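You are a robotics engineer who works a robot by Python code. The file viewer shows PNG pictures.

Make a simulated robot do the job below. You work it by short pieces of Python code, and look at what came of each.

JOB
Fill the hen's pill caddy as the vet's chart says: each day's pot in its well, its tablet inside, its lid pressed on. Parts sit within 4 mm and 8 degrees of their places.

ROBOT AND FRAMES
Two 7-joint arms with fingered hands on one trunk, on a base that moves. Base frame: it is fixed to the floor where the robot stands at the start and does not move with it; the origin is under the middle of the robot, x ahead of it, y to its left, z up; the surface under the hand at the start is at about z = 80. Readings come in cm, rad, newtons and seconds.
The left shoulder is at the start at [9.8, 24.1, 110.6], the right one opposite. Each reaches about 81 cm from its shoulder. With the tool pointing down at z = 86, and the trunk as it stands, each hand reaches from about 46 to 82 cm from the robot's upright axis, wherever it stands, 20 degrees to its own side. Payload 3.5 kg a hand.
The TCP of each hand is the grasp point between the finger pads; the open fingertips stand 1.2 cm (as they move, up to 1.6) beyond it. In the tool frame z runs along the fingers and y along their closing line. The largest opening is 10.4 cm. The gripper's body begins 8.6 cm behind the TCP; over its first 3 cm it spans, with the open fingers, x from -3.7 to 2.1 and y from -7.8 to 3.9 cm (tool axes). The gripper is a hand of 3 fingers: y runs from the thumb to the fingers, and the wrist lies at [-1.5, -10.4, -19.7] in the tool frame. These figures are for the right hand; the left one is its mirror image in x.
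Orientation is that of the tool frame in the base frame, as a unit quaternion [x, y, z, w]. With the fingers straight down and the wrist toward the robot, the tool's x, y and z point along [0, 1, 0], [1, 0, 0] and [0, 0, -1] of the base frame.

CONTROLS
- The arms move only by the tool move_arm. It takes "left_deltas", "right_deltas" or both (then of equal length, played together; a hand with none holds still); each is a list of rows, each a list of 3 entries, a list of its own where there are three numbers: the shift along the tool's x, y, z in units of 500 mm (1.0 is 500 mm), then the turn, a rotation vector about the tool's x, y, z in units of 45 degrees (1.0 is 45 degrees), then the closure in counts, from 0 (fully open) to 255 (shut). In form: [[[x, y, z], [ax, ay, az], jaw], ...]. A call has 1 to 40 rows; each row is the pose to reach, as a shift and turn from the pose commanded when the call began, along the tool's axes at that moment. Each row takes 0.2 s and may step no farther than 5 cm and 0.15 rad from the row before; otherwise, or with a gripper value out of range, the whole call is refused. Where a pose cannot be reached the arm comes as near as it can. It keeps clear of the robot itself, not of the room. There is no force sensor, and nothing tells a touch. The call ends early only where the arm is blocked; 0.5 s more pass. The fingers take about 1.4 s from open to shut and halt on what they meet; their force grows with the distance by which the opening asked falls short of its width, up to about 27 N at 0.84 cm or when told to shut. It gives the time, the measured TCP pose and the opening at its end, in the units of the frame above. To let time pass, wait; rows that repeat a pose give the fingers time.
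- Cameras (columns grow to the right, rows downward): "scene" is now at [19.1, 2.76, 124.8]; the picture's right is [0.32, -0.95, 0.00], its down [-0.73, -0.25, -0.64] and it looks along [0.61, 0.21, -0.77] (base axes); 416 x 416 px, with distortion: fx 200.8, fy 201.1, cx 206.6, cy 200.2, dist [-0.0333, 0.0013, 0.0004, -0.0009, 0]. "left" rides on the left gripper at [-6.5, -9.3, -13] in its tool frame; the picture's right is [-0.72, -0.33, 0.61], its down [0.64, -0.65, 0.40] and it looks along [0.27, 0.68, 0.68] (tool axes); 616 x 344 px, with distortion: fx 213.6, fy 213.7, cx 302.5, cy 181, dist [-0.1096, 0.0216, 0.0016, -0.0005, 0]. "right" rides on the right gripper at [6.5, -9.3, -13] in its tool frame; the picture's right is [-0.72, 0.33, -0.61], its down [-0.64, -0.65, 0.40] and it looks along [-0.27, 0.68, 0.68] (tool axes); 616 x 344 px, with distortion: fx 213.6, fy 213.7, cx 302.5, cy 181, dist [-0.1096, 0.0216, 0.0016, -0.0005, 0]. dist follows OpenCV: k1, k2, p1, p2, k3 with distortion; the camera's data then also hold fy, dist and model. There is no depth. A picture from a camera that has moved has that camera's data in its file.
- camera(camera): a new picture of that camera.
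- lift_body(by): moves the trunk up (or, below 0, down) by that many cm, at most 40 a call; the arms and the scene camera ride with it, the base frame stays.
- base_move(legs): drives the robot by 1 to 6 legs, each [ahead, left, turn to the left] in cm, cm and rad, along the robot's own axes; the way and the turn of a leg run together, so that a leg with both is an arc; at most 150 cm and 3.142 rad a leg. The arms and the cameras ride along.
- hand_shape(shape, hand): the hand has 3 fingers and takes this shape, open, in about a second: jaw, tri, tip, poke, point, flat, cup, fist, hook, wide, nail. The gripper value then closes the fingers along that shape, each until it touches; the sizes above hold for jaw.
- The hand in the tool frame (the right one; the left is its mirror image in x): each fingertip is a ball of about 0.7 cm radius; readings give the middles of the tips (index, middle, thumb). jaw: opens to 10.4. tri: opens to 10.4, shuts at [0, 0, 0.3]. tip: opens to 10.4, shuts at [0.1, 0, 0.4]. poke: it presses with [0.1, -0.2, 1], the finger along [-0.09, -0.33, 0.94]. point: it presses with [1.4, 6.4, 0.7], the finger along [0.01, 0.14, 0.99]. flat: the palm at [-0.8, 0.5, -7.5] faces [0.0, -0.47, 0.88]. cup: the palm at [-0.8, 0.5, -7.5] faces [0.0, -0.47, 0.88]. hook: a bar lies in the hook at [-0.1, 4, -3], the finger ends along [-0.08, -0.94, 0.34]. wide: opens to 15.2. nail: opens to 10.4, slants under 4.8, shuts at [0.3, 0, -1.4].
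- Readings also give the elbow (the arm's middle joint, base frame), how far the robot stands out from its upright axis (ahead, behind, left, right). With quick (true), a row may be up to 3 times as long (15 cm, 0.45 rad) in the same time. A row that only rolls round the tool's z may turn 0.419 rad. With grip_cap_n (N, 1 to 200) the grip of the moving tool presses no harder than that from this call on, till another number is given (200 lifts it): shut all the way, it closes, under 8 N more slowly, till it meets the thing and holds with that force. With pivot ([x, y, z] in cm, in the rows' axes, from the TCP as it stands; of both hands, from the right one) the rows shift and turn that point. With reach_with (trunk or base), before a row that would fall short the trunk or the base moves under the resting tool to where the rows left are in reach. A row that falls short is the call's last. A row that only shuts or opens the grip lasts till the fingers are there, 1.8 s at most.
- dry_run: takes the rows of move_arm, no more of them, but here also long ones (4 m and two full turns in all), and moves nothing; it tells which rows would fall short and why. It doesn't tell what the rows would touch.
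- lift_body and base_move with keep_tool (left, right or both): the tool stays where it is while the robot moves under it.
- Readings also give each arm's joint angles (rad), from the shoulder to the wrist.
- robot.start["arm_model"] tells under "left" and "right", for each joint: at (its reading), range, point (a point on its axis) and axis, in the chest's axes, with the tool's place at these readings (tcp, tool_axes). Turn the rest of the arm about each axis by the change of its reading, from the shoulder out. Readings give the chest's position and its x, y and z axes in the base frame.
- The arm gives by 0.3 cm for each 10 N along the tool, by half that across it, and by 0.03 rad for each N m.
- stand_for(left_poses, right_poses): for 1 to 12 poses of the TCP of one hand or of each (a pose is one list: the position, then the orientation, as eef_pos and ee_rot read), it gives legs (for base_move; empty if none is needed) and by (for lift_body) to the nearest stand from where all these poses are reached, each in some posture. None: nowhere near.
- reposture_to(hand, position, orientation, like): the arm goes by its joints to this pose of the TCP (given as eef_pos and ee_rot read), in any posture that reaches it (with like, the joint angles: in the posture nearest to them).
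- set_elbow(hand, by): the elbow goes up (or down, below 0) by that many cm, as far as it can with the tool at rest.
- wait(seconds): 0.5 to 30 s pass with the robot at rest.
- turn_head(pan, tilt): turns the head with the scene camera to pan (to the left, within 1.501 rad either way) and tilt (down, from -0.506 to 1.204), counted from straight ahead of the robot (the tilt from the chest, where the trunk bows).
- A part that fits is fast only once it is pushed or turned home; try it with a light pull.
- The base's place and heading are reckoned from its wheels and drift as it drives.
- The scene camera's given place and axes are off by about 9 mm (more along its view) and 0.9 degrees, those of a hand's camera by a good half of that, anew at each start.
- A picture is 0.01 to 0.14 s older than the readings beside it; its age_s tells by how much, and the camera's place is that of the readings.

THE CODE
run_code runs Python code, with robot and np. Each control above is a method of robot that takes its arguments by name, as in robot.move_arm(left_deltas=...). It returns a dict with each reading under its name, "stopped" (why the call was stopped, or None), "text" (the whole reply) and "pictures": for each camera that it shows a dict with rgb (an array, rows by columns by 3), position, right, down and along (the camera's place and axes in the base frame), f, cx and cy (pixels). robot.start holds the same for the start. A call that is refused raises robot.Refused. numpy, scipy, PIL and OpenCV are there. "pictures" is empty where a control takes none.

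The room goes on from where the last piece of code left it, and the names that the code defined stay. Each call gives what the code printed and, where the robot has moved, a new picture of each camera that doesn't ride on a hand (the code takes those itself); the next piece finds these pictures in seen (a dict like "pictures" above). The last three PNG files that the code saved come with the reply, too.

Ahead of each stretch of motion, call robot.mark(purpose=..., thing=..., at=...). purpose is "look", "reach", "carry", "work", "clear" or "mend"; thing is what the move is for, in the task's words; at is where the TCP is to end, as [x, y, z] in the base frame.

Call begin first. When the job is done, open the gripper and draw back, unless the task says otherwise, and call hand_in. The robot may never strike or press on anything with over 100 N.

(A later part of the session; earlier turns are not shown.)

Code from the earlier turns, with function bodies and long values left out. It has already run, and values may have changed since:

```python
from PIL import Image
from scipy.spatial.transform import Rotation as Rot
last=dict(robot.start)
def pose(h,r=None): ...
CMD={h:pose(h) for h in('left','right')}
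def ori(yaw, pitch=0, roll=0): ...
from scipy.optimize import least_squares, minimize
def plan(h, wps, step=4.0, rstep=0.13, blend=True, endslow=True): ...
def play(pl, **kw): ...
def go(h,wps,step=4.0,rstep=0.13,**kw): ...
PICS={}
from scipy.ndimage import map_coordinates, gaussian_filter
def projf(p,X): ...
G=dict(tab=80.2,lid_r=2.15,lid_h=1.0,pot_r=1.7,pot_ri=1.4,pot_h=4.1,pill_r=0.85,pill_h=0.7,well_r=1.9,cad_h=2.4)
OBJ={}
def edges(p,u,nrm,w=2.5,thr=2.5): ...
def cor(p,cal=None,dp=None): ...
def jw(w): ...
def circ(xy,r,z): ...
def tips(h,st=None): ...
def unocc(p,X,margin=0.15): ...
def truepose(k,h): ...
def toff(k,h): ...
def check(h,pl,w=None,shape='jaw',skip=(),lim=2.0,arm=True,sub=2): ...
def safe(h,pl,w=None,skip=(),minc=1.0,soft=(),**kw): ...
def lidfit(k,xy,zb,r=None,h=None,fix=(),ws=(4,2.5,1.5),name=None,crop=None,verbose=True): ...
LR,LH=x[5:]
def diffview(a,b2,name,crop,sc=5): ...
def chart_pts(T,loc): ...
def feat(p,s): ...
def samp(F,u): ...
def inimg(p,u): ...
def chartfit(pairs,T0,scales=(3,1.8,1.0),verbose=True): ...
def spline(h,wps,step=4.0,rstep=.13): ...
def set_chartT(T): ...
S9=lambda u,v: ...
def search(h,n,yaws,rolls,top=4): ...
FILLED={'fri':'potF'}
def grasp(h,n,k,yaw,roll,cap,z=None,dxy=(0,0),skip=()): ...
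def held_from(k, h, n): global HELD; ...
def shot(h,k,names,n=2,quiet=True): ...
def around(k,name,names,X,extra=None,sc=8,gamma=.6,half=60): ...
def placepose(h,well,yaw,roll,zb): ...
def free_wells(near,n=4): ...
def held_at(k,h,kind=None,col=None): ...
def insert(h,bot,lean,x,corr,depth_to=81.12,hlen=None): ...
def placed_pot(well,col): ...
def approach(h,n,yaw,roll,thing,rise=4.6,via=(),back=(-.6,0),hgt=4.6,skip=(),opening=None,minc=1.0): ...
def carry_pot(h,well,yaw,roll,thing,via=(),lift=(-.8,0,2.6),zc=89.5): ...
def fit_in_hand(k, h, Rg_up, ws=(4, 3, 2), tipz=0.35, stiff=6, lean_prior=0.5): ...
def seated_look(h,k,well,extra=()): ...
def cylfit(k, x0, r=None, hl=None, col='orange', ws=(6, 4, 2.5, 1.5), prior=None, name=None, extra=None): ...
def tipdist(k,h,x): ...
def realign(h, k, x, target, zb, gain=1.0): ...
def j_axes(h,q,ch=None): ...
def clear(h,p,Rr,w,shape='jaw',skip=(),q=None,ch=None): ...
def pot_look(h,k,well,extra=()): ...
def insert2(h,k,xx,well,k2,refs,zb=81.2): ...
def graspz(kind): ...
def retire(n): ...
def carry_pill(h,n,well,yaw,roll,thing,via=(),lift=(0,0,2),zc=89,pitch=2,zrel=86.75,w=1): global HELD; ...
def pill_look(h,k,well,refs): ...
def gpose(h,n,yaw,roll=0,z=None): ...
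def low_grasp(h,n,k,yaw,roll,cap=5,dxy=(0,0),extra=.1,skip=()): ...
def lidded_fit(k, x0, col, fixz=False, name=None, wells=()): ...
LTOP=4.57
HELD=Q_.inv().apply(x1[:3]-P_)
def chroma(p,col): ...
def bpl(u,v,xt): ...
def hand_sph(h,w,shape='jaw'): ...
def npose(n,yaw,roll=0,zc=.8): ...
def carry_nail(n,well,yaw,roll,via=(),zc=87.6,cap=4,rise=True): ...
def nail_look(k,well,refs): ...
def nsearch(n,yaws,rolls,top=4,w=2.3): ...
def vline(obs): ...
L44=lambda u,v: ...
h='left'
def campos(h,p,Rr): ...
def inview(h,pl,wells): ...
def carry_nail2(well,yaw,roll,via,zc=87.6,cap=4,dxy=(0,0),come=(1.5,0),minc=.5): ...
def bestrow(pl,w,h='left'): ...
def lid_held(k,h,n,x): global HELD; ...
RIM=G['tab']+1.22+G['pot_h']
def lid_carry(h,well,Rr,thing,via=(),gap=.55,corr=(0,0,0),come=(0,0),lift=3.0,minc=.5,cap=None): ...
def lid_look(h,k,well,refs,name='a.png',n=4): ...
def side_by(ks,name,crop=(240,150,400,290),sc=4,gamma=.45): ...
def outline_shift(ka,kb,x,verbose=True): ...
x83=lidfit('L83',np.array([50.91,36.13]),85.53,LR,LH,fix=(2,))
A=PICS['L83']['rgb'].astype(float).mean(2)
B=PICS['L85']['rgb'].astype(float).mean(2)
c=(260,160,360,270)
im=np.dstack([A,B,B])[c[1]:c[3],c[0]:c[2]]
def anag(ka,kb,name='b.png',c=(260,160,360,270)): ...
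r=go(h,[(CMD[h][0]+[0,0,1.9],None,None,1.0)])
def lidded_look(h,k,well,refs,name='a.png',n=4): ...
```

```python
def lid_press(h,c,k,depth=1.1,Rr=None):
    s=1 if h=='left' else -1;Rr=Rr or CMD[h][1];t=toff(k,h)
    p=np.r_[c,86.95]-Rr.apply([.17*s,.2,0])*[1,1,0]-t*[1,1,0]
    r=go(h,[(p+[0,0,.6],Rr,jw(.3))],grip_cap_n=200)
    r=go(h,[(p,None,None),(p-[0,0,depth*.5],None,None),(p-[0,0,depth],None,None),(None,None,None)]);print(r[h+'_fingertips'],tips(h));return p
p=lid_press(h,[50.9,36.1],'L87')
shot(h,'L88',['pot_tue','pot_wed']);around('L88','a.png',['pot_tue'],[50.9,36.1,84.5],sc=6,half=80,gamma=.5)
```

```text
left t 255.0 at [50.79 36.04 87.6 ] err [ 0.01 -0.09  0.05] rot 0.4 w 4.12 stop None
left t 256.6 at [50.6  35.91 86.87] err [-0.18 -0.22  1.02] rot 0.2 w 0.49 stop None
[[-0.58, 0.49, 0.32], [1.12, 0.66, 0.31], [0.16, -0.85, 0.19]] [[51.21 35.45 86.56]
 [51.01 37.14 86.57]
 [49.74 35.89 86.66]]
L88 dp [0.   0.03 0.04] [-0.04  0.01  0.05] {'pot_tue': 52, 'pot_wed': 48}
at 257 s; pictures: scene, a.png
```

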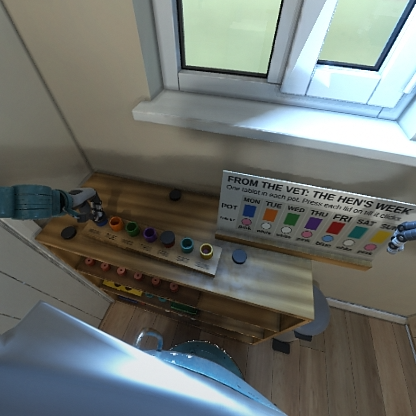

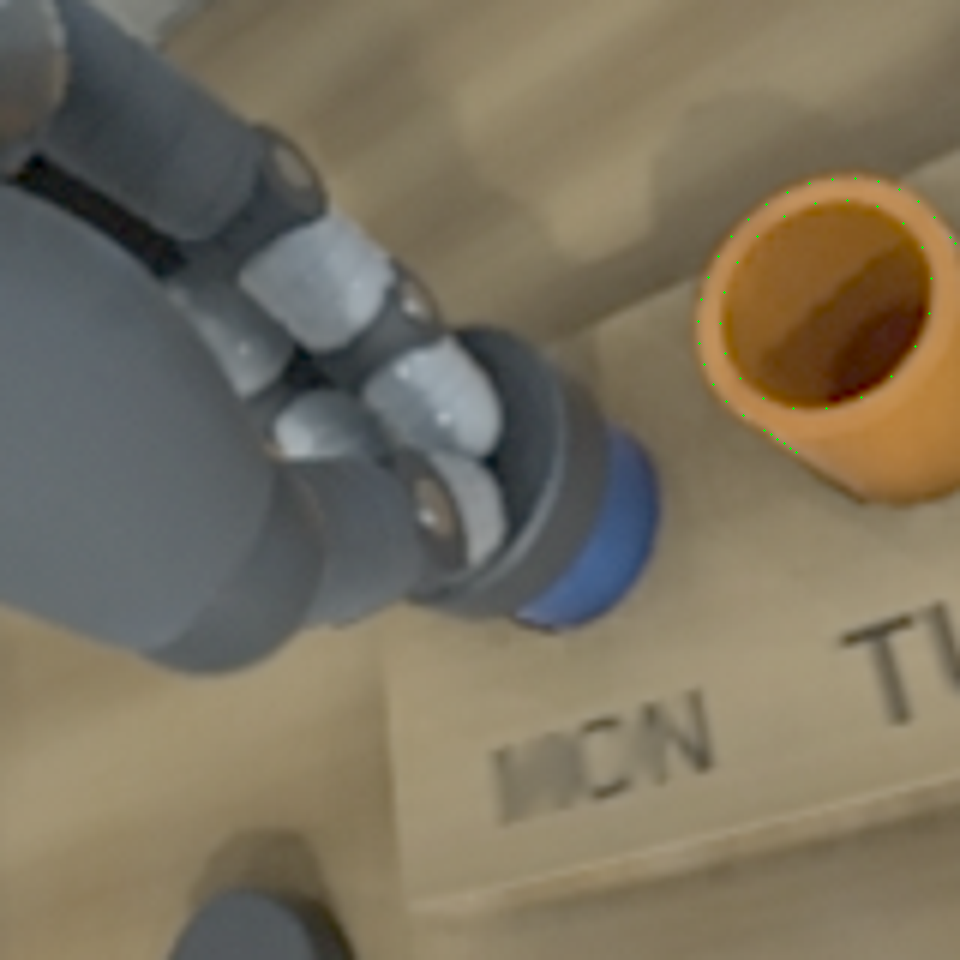

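```python
def lid_pull(h,c,k,lift=1.7,zg=85.65,cap=4):
    s=1 if h=='left' else -1;Rr=CMD[h][1];t=toff(k,h);p0=CMD[h][0]
    r=go(h,[(np.r_[p0[:2],87.5],None,None,1.0)]);r=go(h,[(None,None,jw(5.5))])
    p=np.r_[c,zg]-Rr.apply([.27*s,-.3,0])*[1,1,0]-t*[1,1,0]
    r=go(h,[(p+[0,0,1.2],None,None),(p,None,None,.8)]);r=go(h,[(None,None,255)],grip_cap_n=cap);a=pose(h)[0]
    r=go(h,[(p+[0,0,lift],None,None,.6)]);print('rose',pose(h)[0]-a);return p,a
pg,pa=lid_pull(h,[50.9,36.1],'L87')
shot(h,'L89',['pot_tue','pot_wed'],n=3);around('L89','a.png',['mon'],[50.9,36.1,84.5],sc=6,half=80,gamma=.5)
```

```text
left t 257.4 at [50.53 35.91 87.66] err [-0.25 -0.22  0.16] rot 0.1 w 0.46 stop None
left t 258.6 at [50.57 35.93 87.66] err [-0.21 -0.2   0.16] rot 0.2 w 5.25 stop None
left t 259.6 at [50.59 35.97 85.65] err [-0.08 -0.3   0.  ] rot 0.2 w 5.29 stop None
left t 260.8 at [50.61 35.96 85.68] err [-0.06 -0.31  0.03] rot 0.3 w 3.87 stop None
left t 261.9 at [50.57 36.23 87.46] err [-0.1  -0.04  0.11] rot 0.3 w 3.97 stop None
rose [-0.04  0.27  1.78]
L89 dp [ 0.01 -0.01  0.05] [-0.02 -0.02 -0.01] {'pot_tue': 52, 'pot_wed': 51}
at 262 s; pictures: scene, a.png
```

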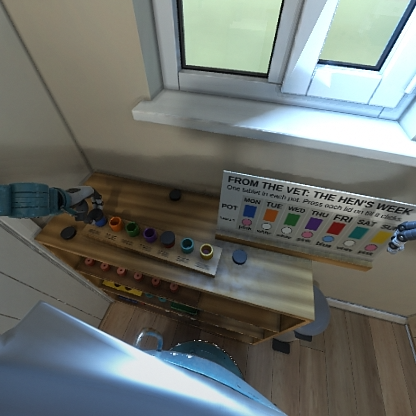

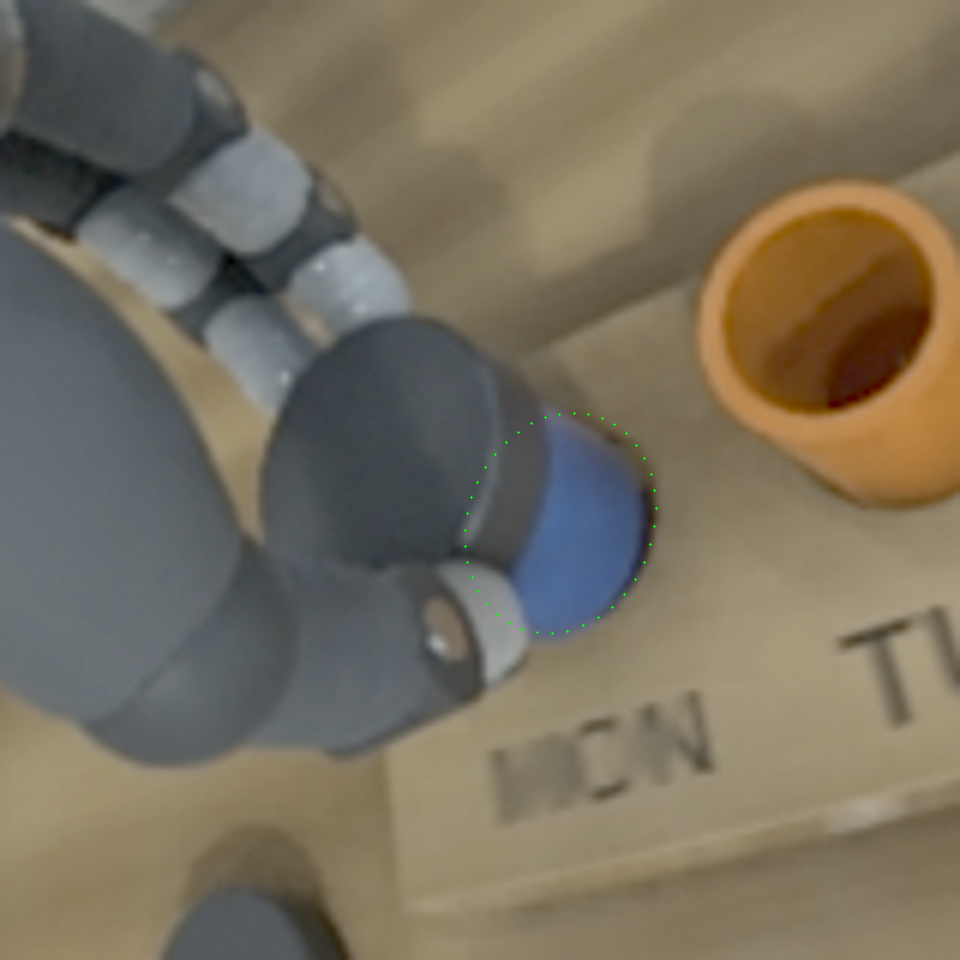

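```python
x=lidded_fit('L89',[50.85,36.3,G['tab']+1.22+1.7,0,0],'blue',name='a.png',wells=['mon'])
x=lidded_fit('L89',[50.85,36.3,G['tab']+1.22+1.7,0,0],'blue',fixz=True)
print(OBJ['mon']['xy'],G['tab']+G['cad_h'],pa,pose(h)[0],toff('L89',h))
```

```text
pot bottom [50.62 35.87 82.88] tilt [-2.68  3.43] n 70 med 0.21
pot bottom [50.64 35.85 82.87] tilt [-2.78  3.81] n 74 med 0.26
[50.92 36.1 ] 82.46252605239187 [50.61 35.96 85.68] [50.57 36.23 87.46] [-0.06 -0.02  0.08]
at 262 s; pictures: a.png
```

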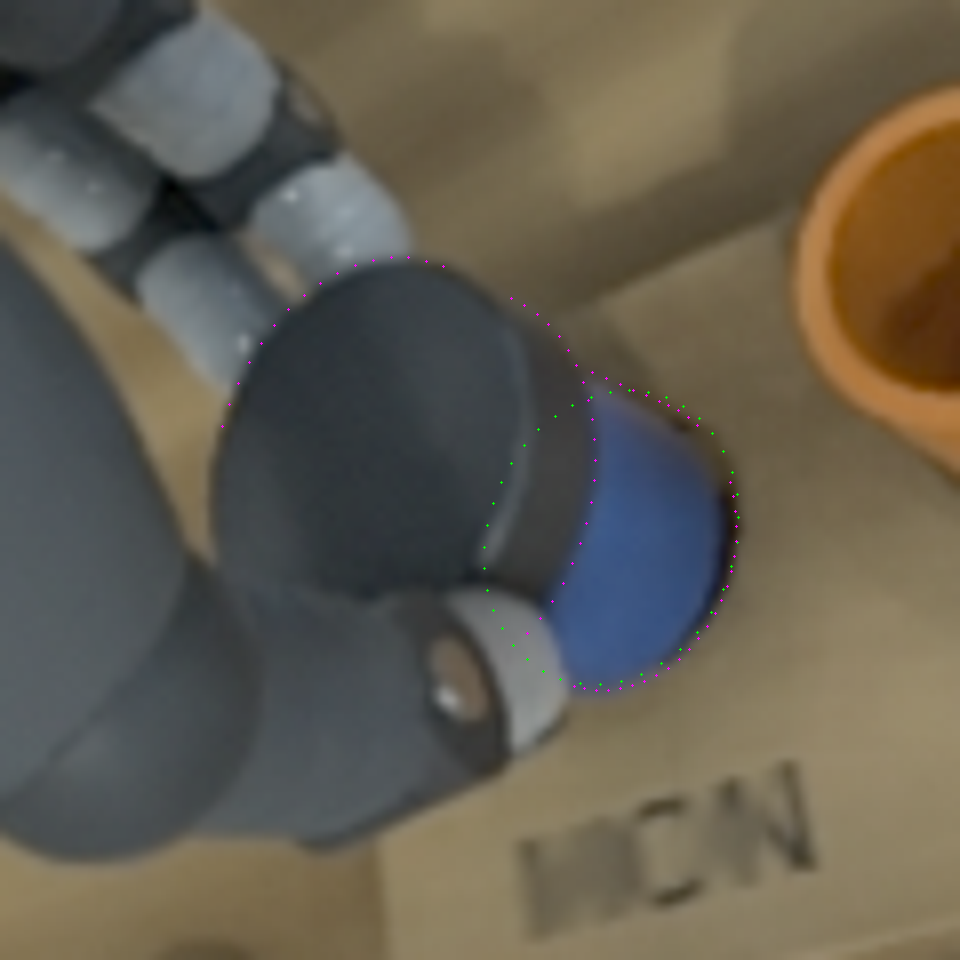

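```python
from scipy.ndimage import map_coordinates
def chroma(rgb,col):
    a=gaussian_filter(rgb.astype(float),(.4,.4,0));R,Gc,B=a[...,0],a[...,1],a[...,2]
    return {'blue':B-.5*(R+Gc)+.12*(R+Gc),'orange':R-1.2*Gc,'green':Gc-1.0*R,'purple':B-Gc*.85,'teal':.5*(Gc+B)-.9*R,'yellow':.5*(R+Gc)-1.3*B,'red':R-1.2*Gc}[col]
def lidded2(k,x0,col,sz=.15,name=None,wells=(),st=3.):
    p=cor(PICS[k]);x=np.array(x0,float);x00=x.copy();C=chroma(p['rgb'],col)
    if 'sm' not in p: PICS[k]['sm']=p['sm']=[gaussian_filter(p['rgb'][...,c].astype(float),0.5) for c in range(3)]
    fr=lambda x:Rot.from_rotvec([-x[4],x[3],0])
    P3=lambda x,S_:fr(x).apply(np.c_[S_[:,2]*np.cos(S_[:,0]),S_[:,2]*np.sin(S_[:,0]),S_[:,1]])+x[:3]
    for w in(4,2.5,2):
        v=fr(x).inv().apply(p['position']-x[:3]);a=np.arctan2(v[1],v[0]);b=np.arccos(2/np.hypot(*v[:2]));n=30
        S_=np.array([(t,LTOP,LR) for t in np.linspace(a+b,a+2*np.pi-b,n)]+[(t,LTOP-LH,LR) for t in np.linspace(a-b,a+b,n)]+[(t,0,G['pot_r']-.03) for t in np.linspace(a-b,a+b,n)]+[(a+s*b,f,G['pot_r']-.03) for s in(1,-1) for f in np.linspace(.2,1.4,5)])
        side=np.arange(len(S_))>=3*n;pot=np.arange(len(S_))>=2*n;X=P3(x,S_);u=projf(p,X);S2=S_.copy();S2[~side,0]+=.01;S2[side,1]+=.01
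        t=projf(p,P3(x,S2))-u;t/=np.linalg.norm(t,axis=1)[:,None];nr=np.c_[t[:,1],-t[:,0]]
        cen=projf(p,(x[:3]+[0,0,1])[None])[0];fl=((u-cen)*nr).sum(1)<0;nr[pot&fl]*=-1
        e,ok=edges(p,u,nr,w,2);s_=np.arange(-w-2,w+2.01,.2)
        for i in np.where(pot)[0]:
            pr=map_coordinates(C,[u[i,1]+s_*nr[i,1],u[i,0]+s_*nr[i,0]],order=1);hi=pr[:5].mean();lo=pr[-5:].mean();m=(hi+lo)/2
            j=np.where((pr[:-1]>=m)&(pr[1:]<m))[0];ok[i]=len(j)>0 and hi-lo>6
            if ok[i]: j=j[0];e[i]=u[i]+nr[i]*(s_[j]+.2*(pr[j]-m)/(pr[j]-pr[j+1]))
        ok&=unocc(p,X,0)
        def f(y):
            d=((projf(p,P3(y,S_))-e)*nr).sum(1)[ok];return np.r_[np.sign(d)*np.sqrt(np.log1p((d/.6)**2))*.6,(y[2]-x00[2])/sz*.8,np.degrees(y[3:])/st*.8]
        x=least_squares(f,x).x
    print('pot bottom',x[:3],'tilt',np.degrees(x[3:]),'top',fr(x).apply([0,0,LTOP])+x[:3],'n',(ok&~pot).sum(),(ok&pot).sum(),'med',round(np.median(np.abs(((projf(p,P3(x,S_))-e)*nr).sum(1)[ok])),2))
    if name: around(k,name,list(wells),x[:3]+[0,0,2.5],P3(x,S_)[ok])
    return x
x=lidded2('L89',[50.85,36.2,G['tab']+1.22+1.7,0,0],'blue',name='a.png',wells=['mon'])
x=lidded2('L89',[50.85,36.2,G['tab']+1.22+1.7,0,0],'blue',sz=2)
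x=lidded2('L89',[50.85,36.2,G['tab']+1.22+1.7,0,0],'blue',sz=.02)
```

```text
pot bottom [50.69 36.22 82.72] tilt [-2.09 -0.08] top [50.53 36.21 87.28] n 36 36 med 0.13
pot bottom [50.72 36.24 82.66] tilt [-1.89 -0.08] top [50.57 36.24 87.22] n 36 36 med 0.12
pot bottom [50.63 36.16 82.86] tilt [-2.57 -0.12] top [50.43 36.15 87.42] n 36 36 med 0.16
at 262 s; pictures: a.png
```

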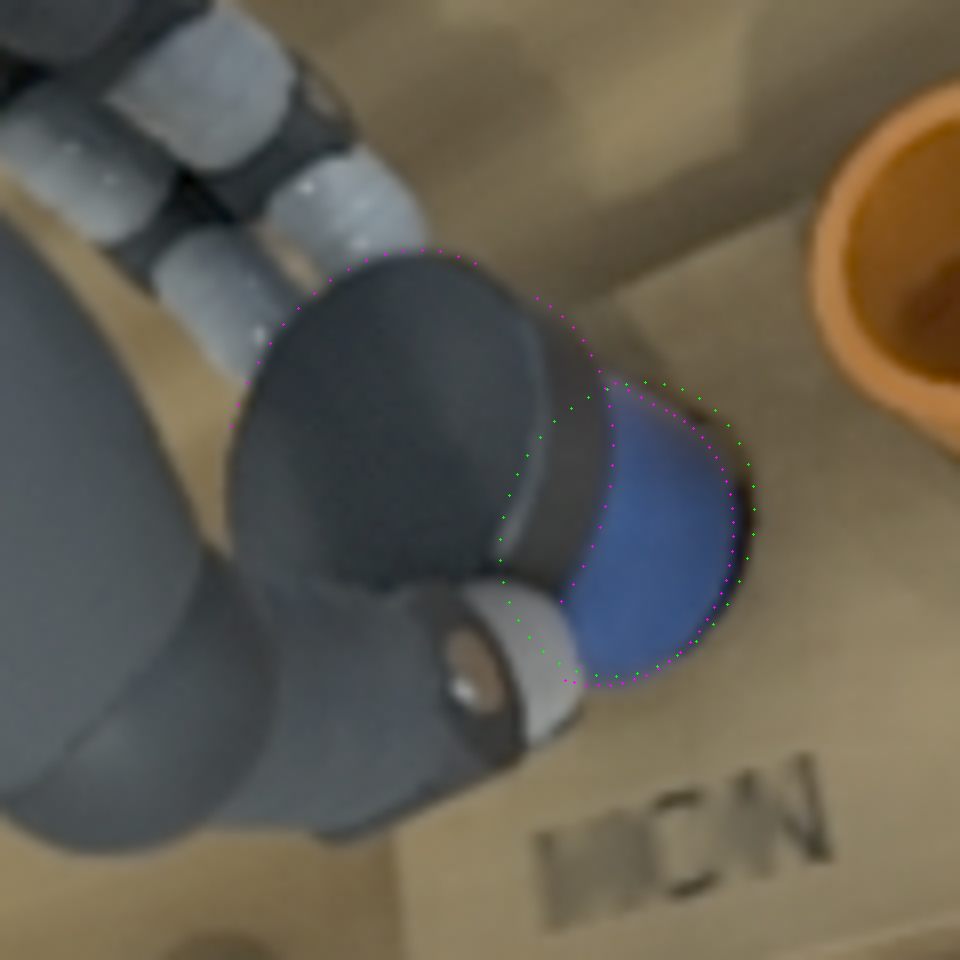

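```python
r=go(h,[(pg+[.2,-.03,1.5],None,None),(pg+[.2,-.03,.7],None,None,.4)])
shot(h,'L90',['pot_tue','pot_wed'],n=3);xa=lidfit('L90',np.array([50.9,36.1]),G['tab']+4.62+pose(h)[0][2]-pa[2]-.15,LR,LH,fix=(2,));around('L90','a.png',['mon'],[50.9,36.1,84.5],sc=6,half=80,gamma=.5);anag('L89','L90')
```

```text
left t 263.0 at [50.84 36.12 86.43] err [-0.03 -0.12  0.08] rot 0.3 w 3.83 stop None
L90 dp [-0.06 -0.04  0.06] [ 0.   -0.09 -0.04] {'pot_tue': 52, 'pot_wed': 50}
L90 bottom centre [50.77 36.13 85.17] tilt deg [-2.03 -0.94] r,h [2.18 1.17] n [23, 19, 21] med 0.12
at 263 s; pictures: scene, a.png, b.png
```

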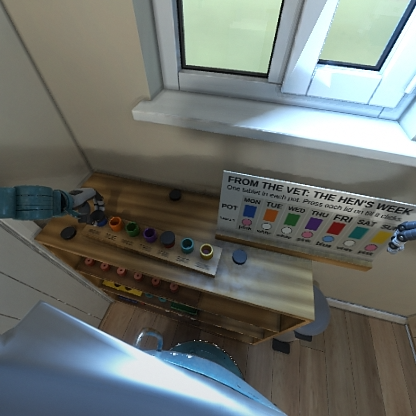

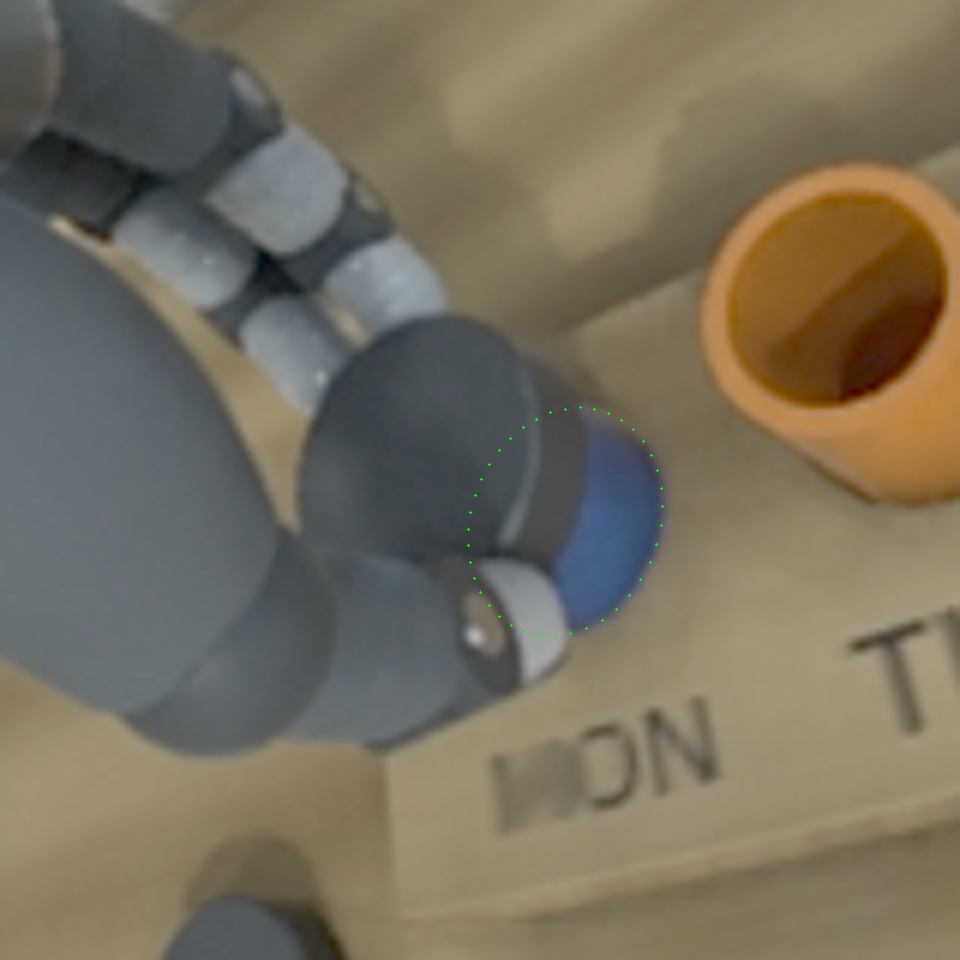

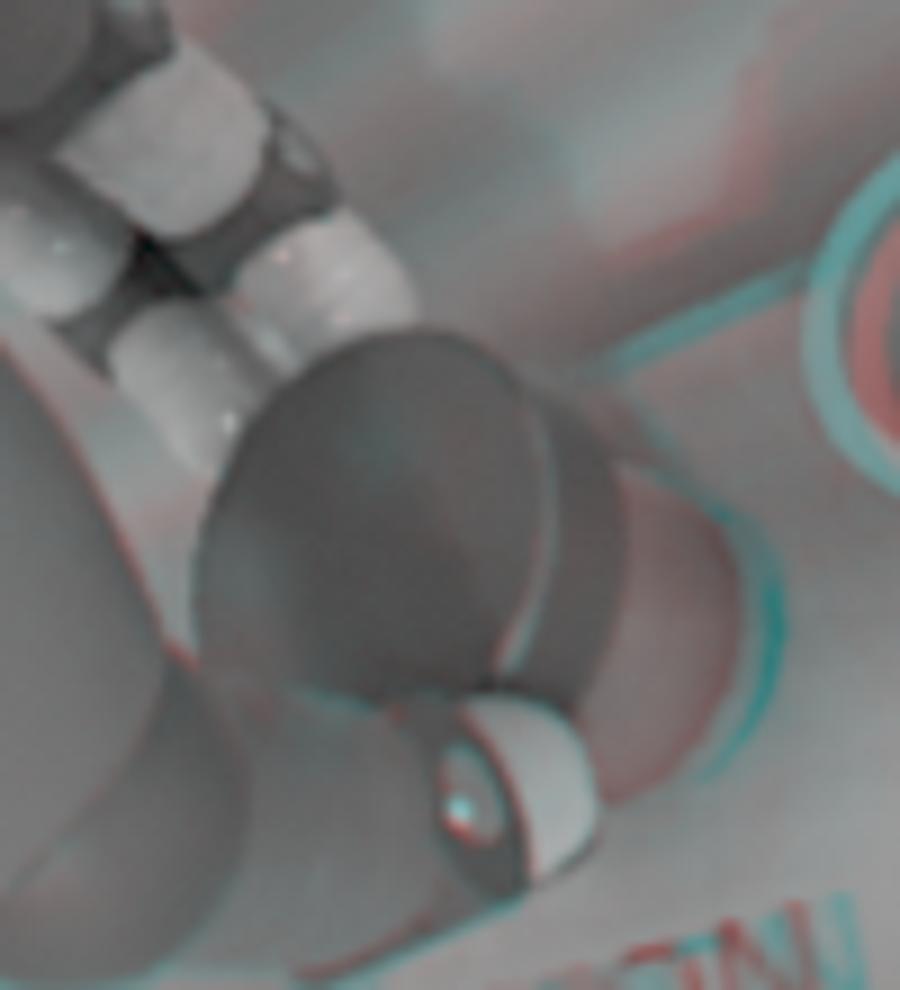

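```python
r=go(h,[(pg+[.22,-.03,.05],None,None,.4)])
robot.mark(purpose='clear',thing='lid (Monday)',at=list(pg+[0,0,2.4]))
r=go(h,[(None,None,jw(5.5))])
OBJ['lid_mon']={'kind':'lid','xy':np.array([50.9,36.1]),'dz':4.55}
g,Rg=gpose(h,'lidF',8,0,z=81.2);pre=g+[0,0,3.0]
pl=spline(h,[(CMD[h][0]+[0,0,2.4],None,None,1.5),([47.5,42.5,87.8],ori(10,1.2,0)),(pre+[0,-.2,1.4],Rg,None,2.5),(pre,Rg,None,1.5)])
check(h,pl,skip=['table'],lim=3)
r=play({h:pl[:2]});xa,xb=lidded_look(h,'L91','mon',['pot_tue','pot_wed'],name='b.png');rest=pl[2:]
```

```text
left t 263.7 at [50.91 36.01 85.89] err [ 0.02 -0.23  0.19] rot 0.2 w 3.77 stop None
left t 264.9 at [50.92 36.11 85.64] err [ 0.03 -0.13 -0.06] rot 0.2 w 5.39 stop None
left 8 rows; ikerr 0.0 q [ 1.04  1.82 -1.81  1.96  0.13 -0.31  1.59] {'lid_mon': (0.5, 'thumb', 0), 'pot_mon': (1.0, 'finger', 0), 'caddy': (2.2, 'thumb', 0), 'lidF': (2.2, 'thumb', 7), 'knob': (2.6, 'wrist', 7)}
left t 265.7 at [50.75 36.13 87.53] err [-0.08 -0.22  0.04] rot 0.3 w 5.4 stop None
L91 dp [ 0.07 -0.03 -0.01] [ 0.01  0.13 -0.01] {'pot_tue': 52, 'pot_wed': 51}
L91 bottom centre [50.71 35.94 84.56] tilt deg [-1.36  0.06] r,h [2.12 1.17] n [30, 23, 27] med 0.11
L91 bottom centre [50.9  36.15 84.21] tilt deg [-1.09  0.27] r,h [2.18 1.17] n [30, 24, 27] med 0.12
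pot [50.98 36.08] well [50.91 36.1 ] toff [-0.07 -0.32 -0.01]
at 266 s; pictures: scene, b.png
```

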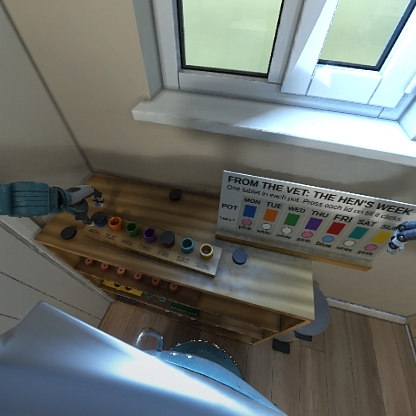

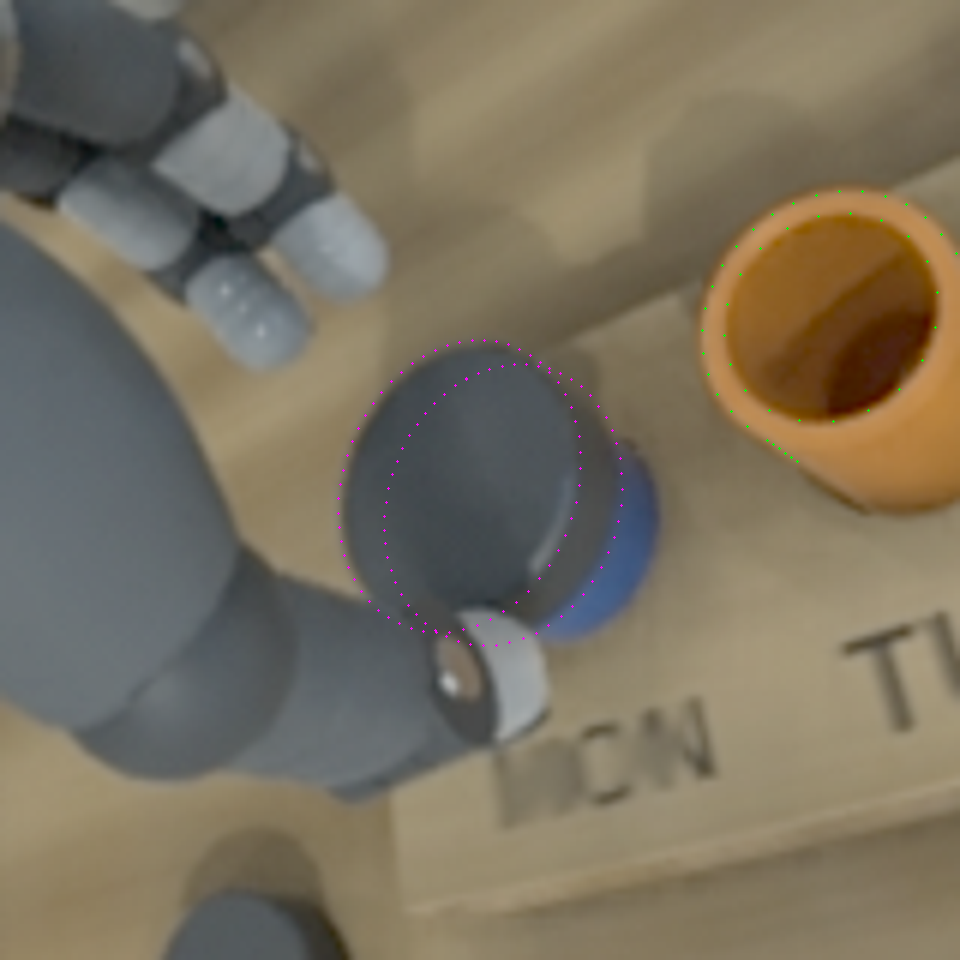

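```python
g,Rg=gpose(h,'lidF',20,0,z=81.2);pre=g+[0,0,3.0]
robot.mark(purpose='reach',thing='lid (Tuesday)',at=list(g))
pl=spline(h,[([49.6,38.5,88.1],ori(14,1.2,0)),([46.8,43.5,87.6],ori(18,1.2,0)),(pre+[0,-.1,1.4],Rg,None,2.5),(pre,Rg,None,1.5)])
r=safe(h,pl,skip=['table'],minc=1.5);print(r['left_joint angles'])
shot(h,'L92',['lidF']);print(toff('L92',h),OBJ['lidF']['xy'])
around('L92','a.png',['lidF'],[45.4,45.8,80.5],sc=5,half=100)
```

```text
left 6 rows; ikerr 0.0 q [ 0.98  1.8  -1.75  2.03  0.13 -0.52  1.77] {'lid_mon': (1.3, 'finger', 0), 'pot_mon': (1.8, 'finger', 0)}
left t 267.3 at [45.5  45.37 84.33] err [ 0.06 -0.19  0.13] rot 0.1 w 5.4 stop None
[1.054, 1.806, -1.81, 2.035, 0.155, -0.527, 1.733]
L92 dp [ 0.01 -0.02 -0.  ] [ 0.03  0.01 -0.  ] {'lidF': 28}
[ 0.08 -0.21  0.14] [45.37 45.77]
at 267 s; pictures: scene, a.png
```

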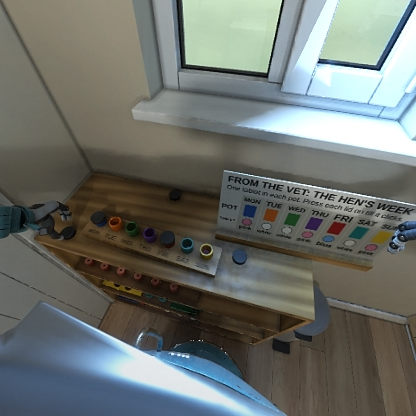

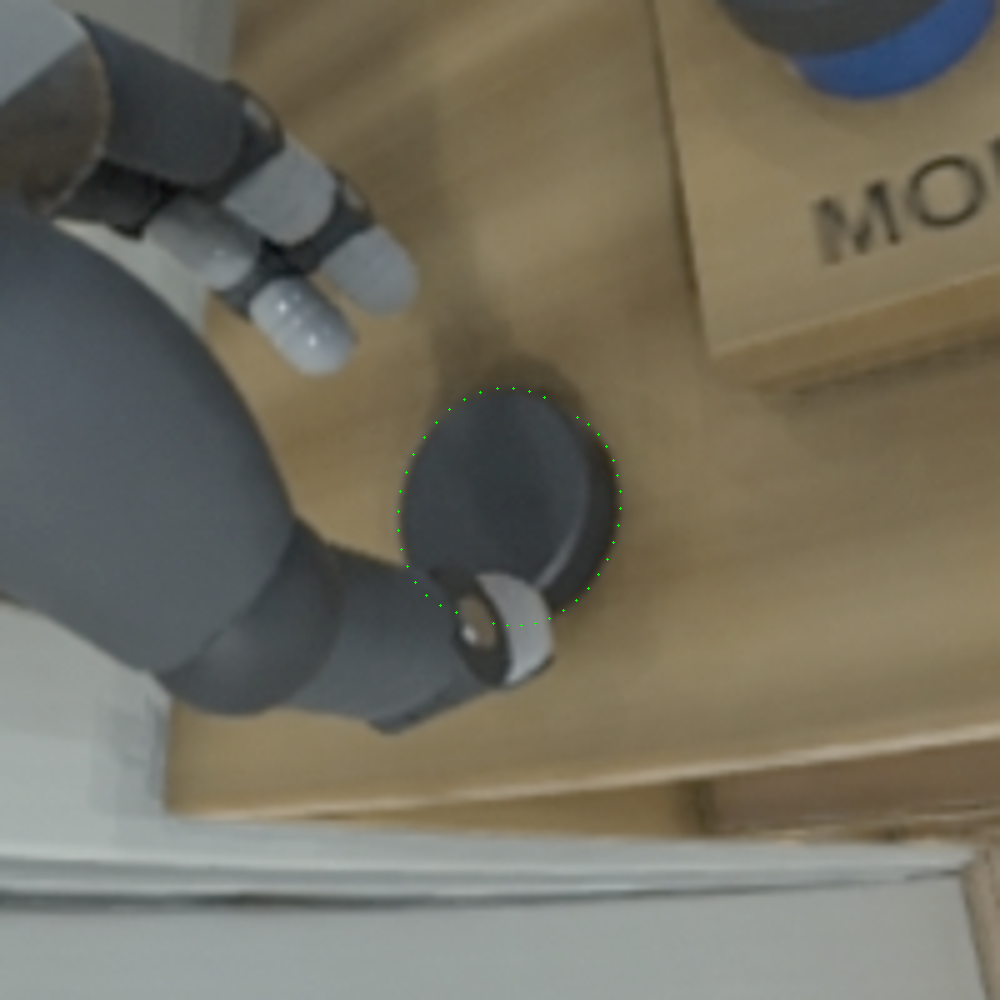

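```python
def lid_grasp(h,n,k,k2,yaw,roll,z=81.08,cap=6,minc=.3,dxy=(0,0)):
    g,Rg=gpose(h,n,yaw,roll,z=z);p=g-toff(k,h)*[1,1,0]+np.r_[dxy,0]
    pl=plan(h,[(p+[0,0,1.5],Rg,None,2),(p,Rg,None,.8)])
    r=safe(h,pl,skip=['table',n],minc=minc);print(tips(h))
    r=go(h,[(None,None,255)],grip_cap_n=cap);print(r[h+'_fingertips'])
    shot(h,k2,[],n=4)
    xb=lidfit(k2,OBJ[n]['xy'],G['tab'],LR,LH,fix=());xc=lidfit(k2,OBJ[n]['xy'],G['tab'],LR,LH,fix=(2,3,4))
    x=lidfit(k2,OBJ[n]['xy'],G['tab'],LR,LH,fix=(2,),name='a.png');P_,Q_=truepose(k2,h);print(P_,Q_.inv().apply(x[:3]-P_));return x
x=lid_grasp(h,'lidF','L92','L93',20,0)
```

```text
left 3 rows; ikerr 0.0 q [ 1.08  1.73 -1.92  1.95 -0.01 -0.52  1.9 ] {}
left t 268.3 at [45.31 45.73 81.28] err [-0.04 -0.04  0.2 ] rot 0.1 w 5.44 stop None
[[48.8  46.44 80.94]
 [48.18 48.03 81.06]
 [41.95 44.54 80.97]]
left t 269.8 at [45.33 45.58 81.32] err [-0.02 -0.19  0.24] rot 0.1 w 3.71 stop None
[[-0.54, 2.41, 0.43], [1.1, 2.38, 0.36], [-0.03, -3.01, 0.32]]
L93 bottom centre [44.94 45.57 80.08] tilt deg [-0.07  0.57] r,h [2.18 1.17] n [20, 19, 20] med 0.05
L93 bottom centre [45.02 45.66 79.94] tilt deg [-0.06  0.05] r,h [2.18 1.17] n [21, 19, 20] med 0.12
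L93 bottom centre [45.03 45.65 79.94] tilt deg [-0.68  0.48] r,h [2.18 1.17] n [21, 19, 20] med 0.1
[45.33 45.58 81.32] [ 0.17 -0.28  1.37]
at 270 s; pictures: scene, a.png
```

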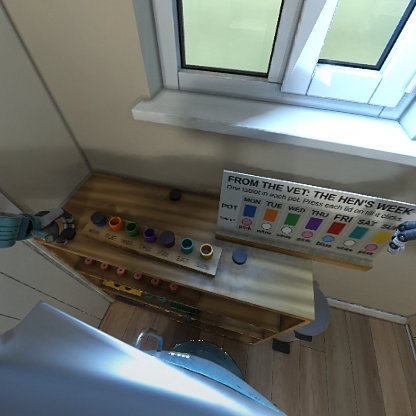

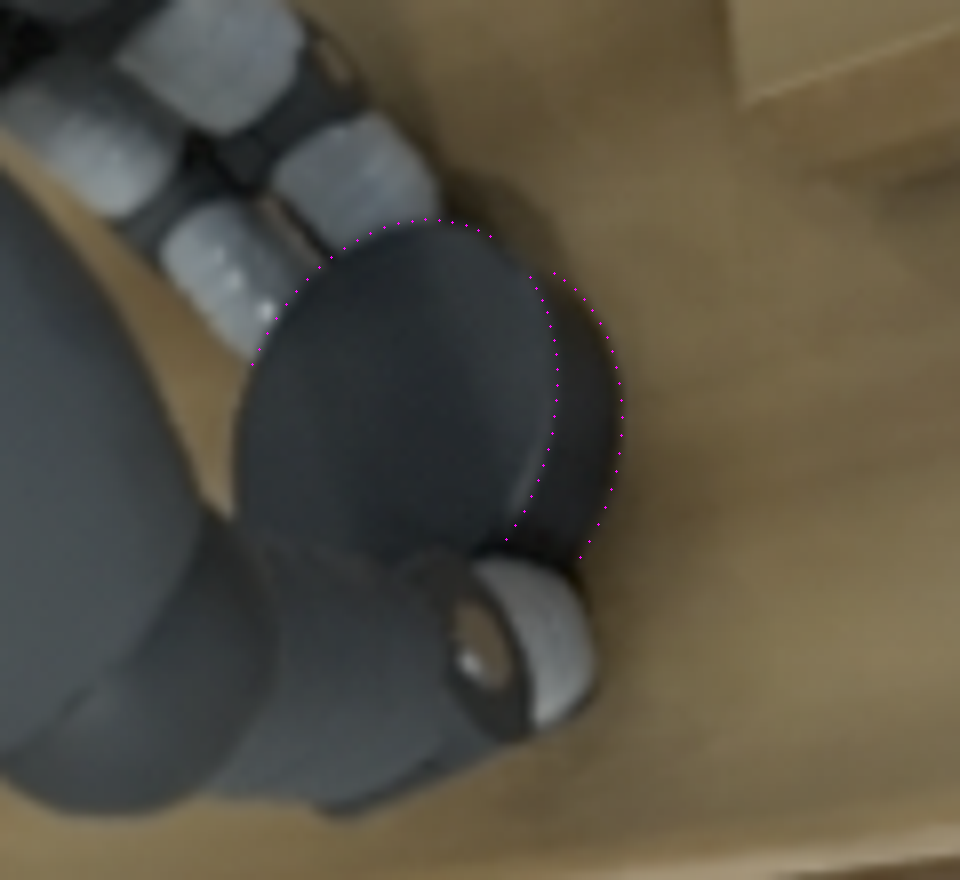

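```python
lid_held('L93',h,'lidF',x)
res=lid_carry(h,'tue',ori(12,1.2,0),'lid (Tuesday)',via=[([46.2,42.5,87.6],None),([48.5,35,88.7],ori(15,1.2,0))],corr=(-.08,-.17,0.1),come=(-.4,1),gap=.8)
x0,xa,xb=lid_look(h,'L94','tue',['pot_wed','pot_thu'])
print(OBJ['pot_tue']['xy'],OBJ['tue']['xy'])
```

```text
HELD [ 0.17 -0.28  1.37]
left 9 rows; ikerr 0.0 q [ 1.08  1.53 -1.61  2.28  0.34 -0.98  1.58] {'pot_tue': (1.0, 'thumb', 8), 'lid_mon': (1.6, 'finger', 4)}
left t 272.0 at [50.92 29.82 87.38] err [ 0.02 -0.31 -0.01] rot 0.1 w 3.61 stop None
[[-0.58, 2.23, 0.39], [1.12, 2.18, 0.41], [0.04, -3.0, 0.29]] [1.038, 1.529, -1.567, 2.283, 0.34, -0.993, 1.581]
L94 dp [-0.05  0.04 -0.01] [-0.08 -0.08  0.06] {'pot_wed': 51, 'pot_thu': 49}
L94 bottom centre [50.76 30.09 86.03] tilt deg [ 0.03 -2.68] r,h [2.18 1.17] n [21, 18, 15] med 0.12
L94 bottom centre [50.05 29.58 86.95] tilt deg [ 3.36 -1.63] r,h [2.18 1.17] n [20, 20, 23] med 0.22
kin [50.59 30.02 86.03] pot [50.54 30.07] corr kin [-0.06  0.06] corr fit [-0.23 -0.02] free [0.49 0.5 ] toff [-0.02 -0.23  0.02] w 3.61
[50.54 30.07] [50.45 30.12]
at 272 s; pictures: scene, a.png
```

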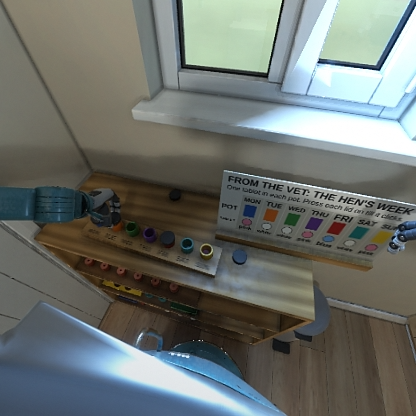

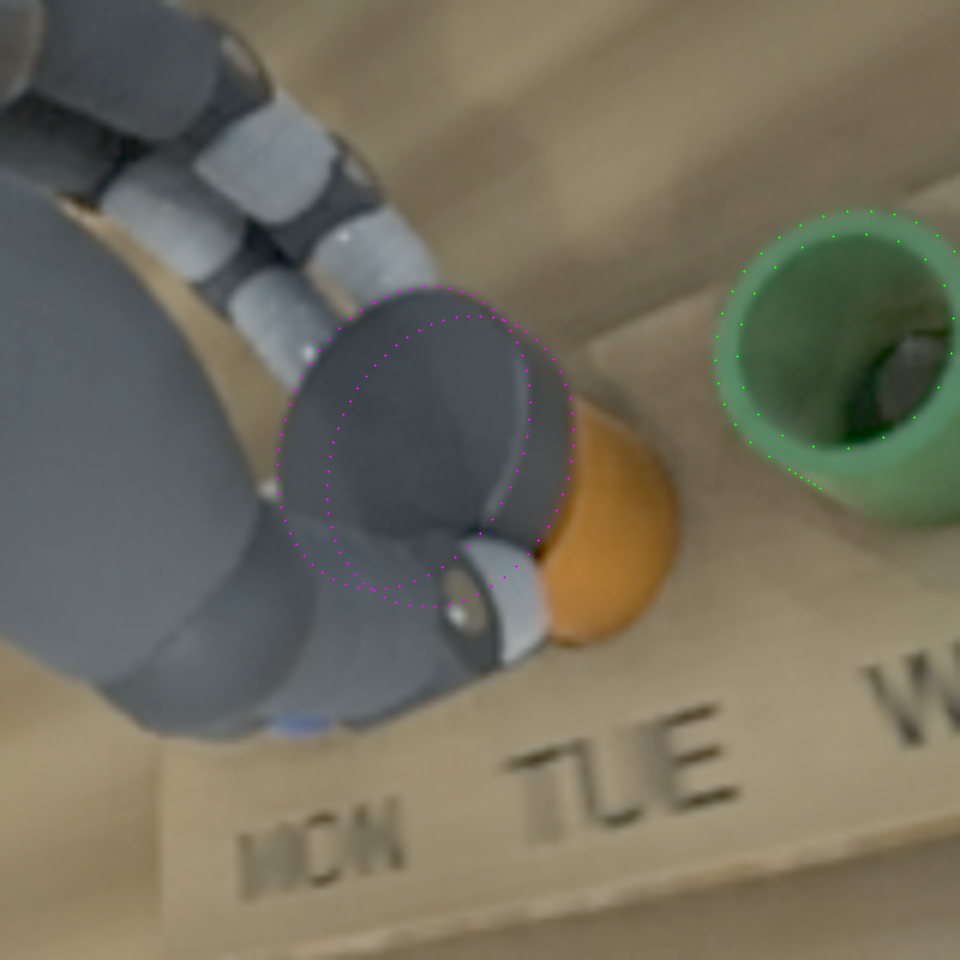

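```python
def anag(ka,kb,name='b.png',c=(260,160,360,270)):
    def nrm(k):
        A=np.log(PICS[k]['rgb'].astype(float).mean(2)+3);return np.clip((A-gaussian_filter(A,4))*2.2+.5,0,1)
    A=nrm(ka);B=nrm(kb);im=np.dstack([A,B,B])[c[1]:c[3],c[0]:c[2]]
    Image.fromarray((255*im).astype('uint8')).resize(((c[2]-c[0])*9,(c[3]-c[1])*9),Image.BICUBIC).save(name)
anag('L93','L94')
xk=lidfit('L94',x0[:2],x0[2],LR,LH,fix=(2,3,4),name='a.png')
```

```text
L94 bottom centre [50.76 30.09 86.03] tilt deg [-0.   -2.64] r,h [2.18 1.17] n [21, 18, 15] med 0.11
at 272 s; pictures: b.png, a.png
```

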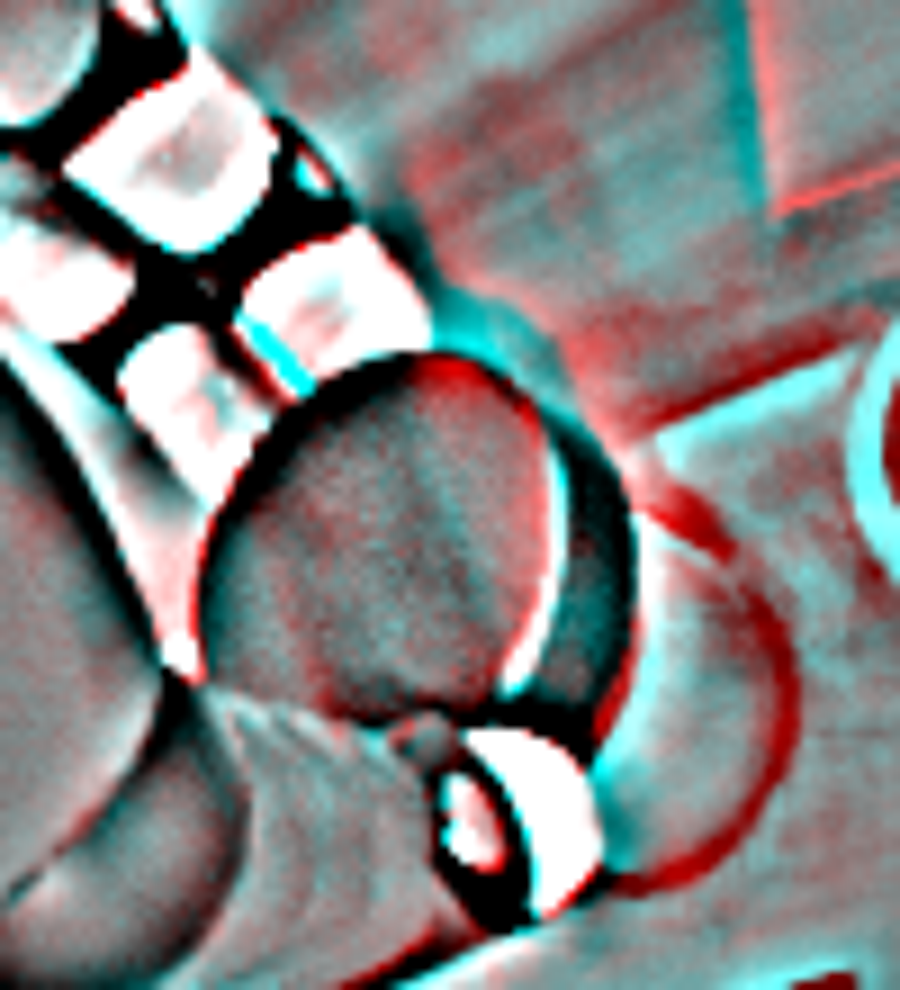

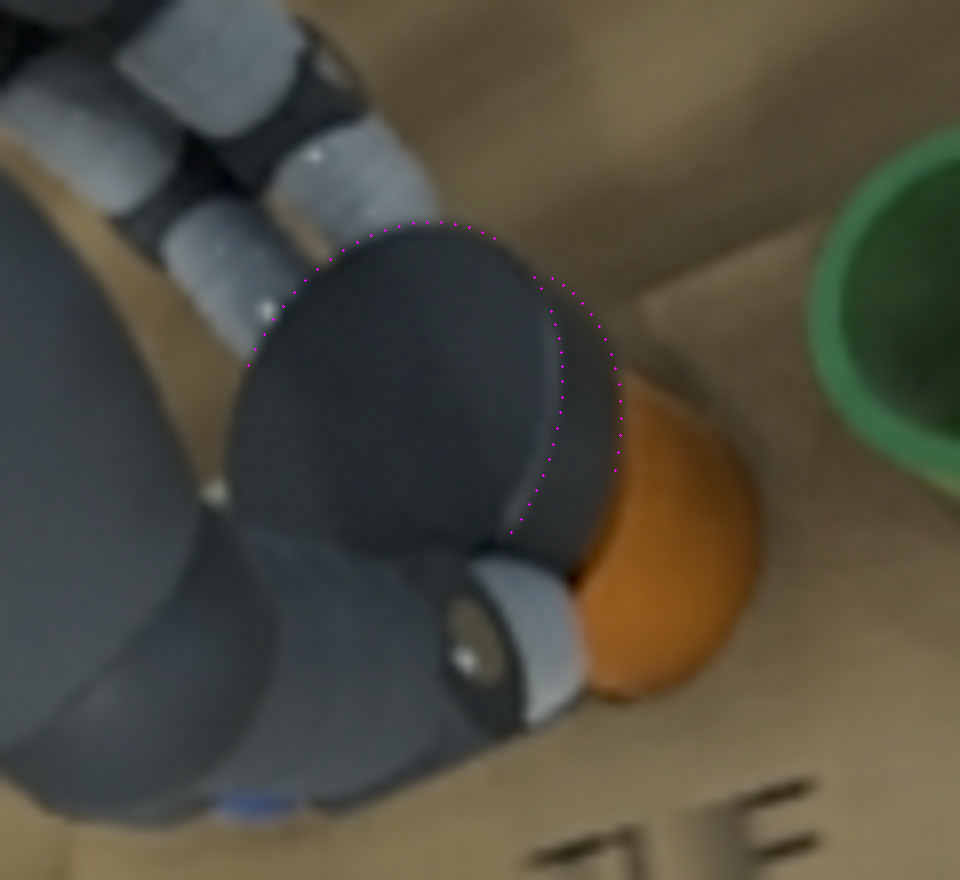

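```python
def camM(k):
    p=cor(PICS[k]);return np.array([p['right'],p['down'],p['along']]).T,p['position']
def tocam(k,X): M,c=camM(k);return M.T@(np.array(X)-c)
def fromcam(k,X): M,c=camM(k);return M@X+c
LC=tocam('L93',[45.0,45.62,80.0])
print(LC,fromcam('L94',LC),OBJ['pot_tue']['xy'])
LC0=tocam('L81',[54.75,49.57,80.0])
for k in['L82','L83','L84','L85','L86']: print(k,fromcam(k,LC0),OBJ['pot_mon']['xy'])
for k in['L81','L82','L83','L84','L85','L86','L93','L94']:
    p=cor(PICS[k],None,{});P_,Q_=pose('left',PICS[k]['state']);print(k,Q_.inv().apply(p['position']-P_),Q_.inv().apply(p['along']).round(4)*100)
```

```text
[ 0.55  3.92 18.41] [50.66 29.94 86.19] [50.54 30.07]
L82 [50.7  36.1  85.91] [50.98 36.08]
L83 [50.92 36.17 85.48] [50.98 36.08]
L84 [51.14 36.09 85.04] [50.98 36.08]
L85 [50.95 36.08 85.02] [50.98 36.08]
L86 [50.67 36.32 84.59] [50.98 36.08]
L81 [ -7.11  -9.79 -13.31] [27.27 67.69 68.37]
L82 [ -7.03  -9.86 -13.2 ] [27.26 67.74 68.32]
L83 [ -7.16 -10.04 -13.22] [27.03 67.72 68.44]
L84 [ -7.08  -9.94 -13.34] [27.36 67.65 68.38]
L85 [ -7.11  -9.96 -13.3 ] [27.3  67.68 68.37]
L86 [ -7.11  -9.97 -13.21] [27.32 67.78 68.26]
L93 [ -7.   -10.07 -13.13] [27.31 67.87 68.18]
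L94 [ -7.03 -10.02 -13.22] [27.13 68.06 68.06]
at 272 s; pictures: none, as the robot has not moved
```

```python
def lid_look2(h,k,well,refs,name='a.png',n=4,ref=None):
    x0=pose(h)[0]+pose(h)[1].apply(HELD);OBJ['held']['on']=True;OBJ['held']['xy']=x0[:2].copy();OBJ['held']['dz']=x0[2]-G['tab']
    shot(h,k,refs,n=n);OBJ['held']['on']=False;x=fromcam(k,LC);c=OBJ[FILLED[well]]['xy']
    print('lid',x,'kin',x0,'pot',c,'corr',c-x[:2],'gap',round(x[2]-RIM,2),'w',last[h+'_gripper_width'])
    xa=lidfit(k,x[:2],x[2],LR,LH,fix=(2,))
    if name: around(k,name,refs+[FILLED[well]],np.r_[c,85],extra=np.r_[circ(x[:2],LR,x[2]),circ(x[:2],LR,x[2]+LH)],sc=6,half=80,gamma=.5)
    if ref: anag(ref,k,c=(260,160,360,270) if h=='left' else (250,160,350,270))
    return x
r=go(h,[(CMD[h][0]+[-.1,.11,-.5],None,None)])
x=lid_look2(h,'L95','tue',['pot_wed','pot_thu'])
```

```text
left t 272.6 at [50.81 30.07 87.08] err [ 0.01 -0.17  0.19] rot 0.1 w 3.61 stop None
L95 dp [-0.05  0.04 -0.02] [-0.07 -0.07  0.09] {'pot_wed': 50, 'pot_thu': 49}
lid [50.51 30.05 85.79] kin [50.53 30.18 85.7 ] pot [50.54 30.07] corr [0.02 0.02] gap 0.48 w 3.61
L95 bottom centre [50.5  30.12 85.79] tilt deg [ 1.16 -2.87] r,h [2.18 1.17] n [22, 19, 22] med 0.11
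at 273 s; pictures: scene, a.png
```

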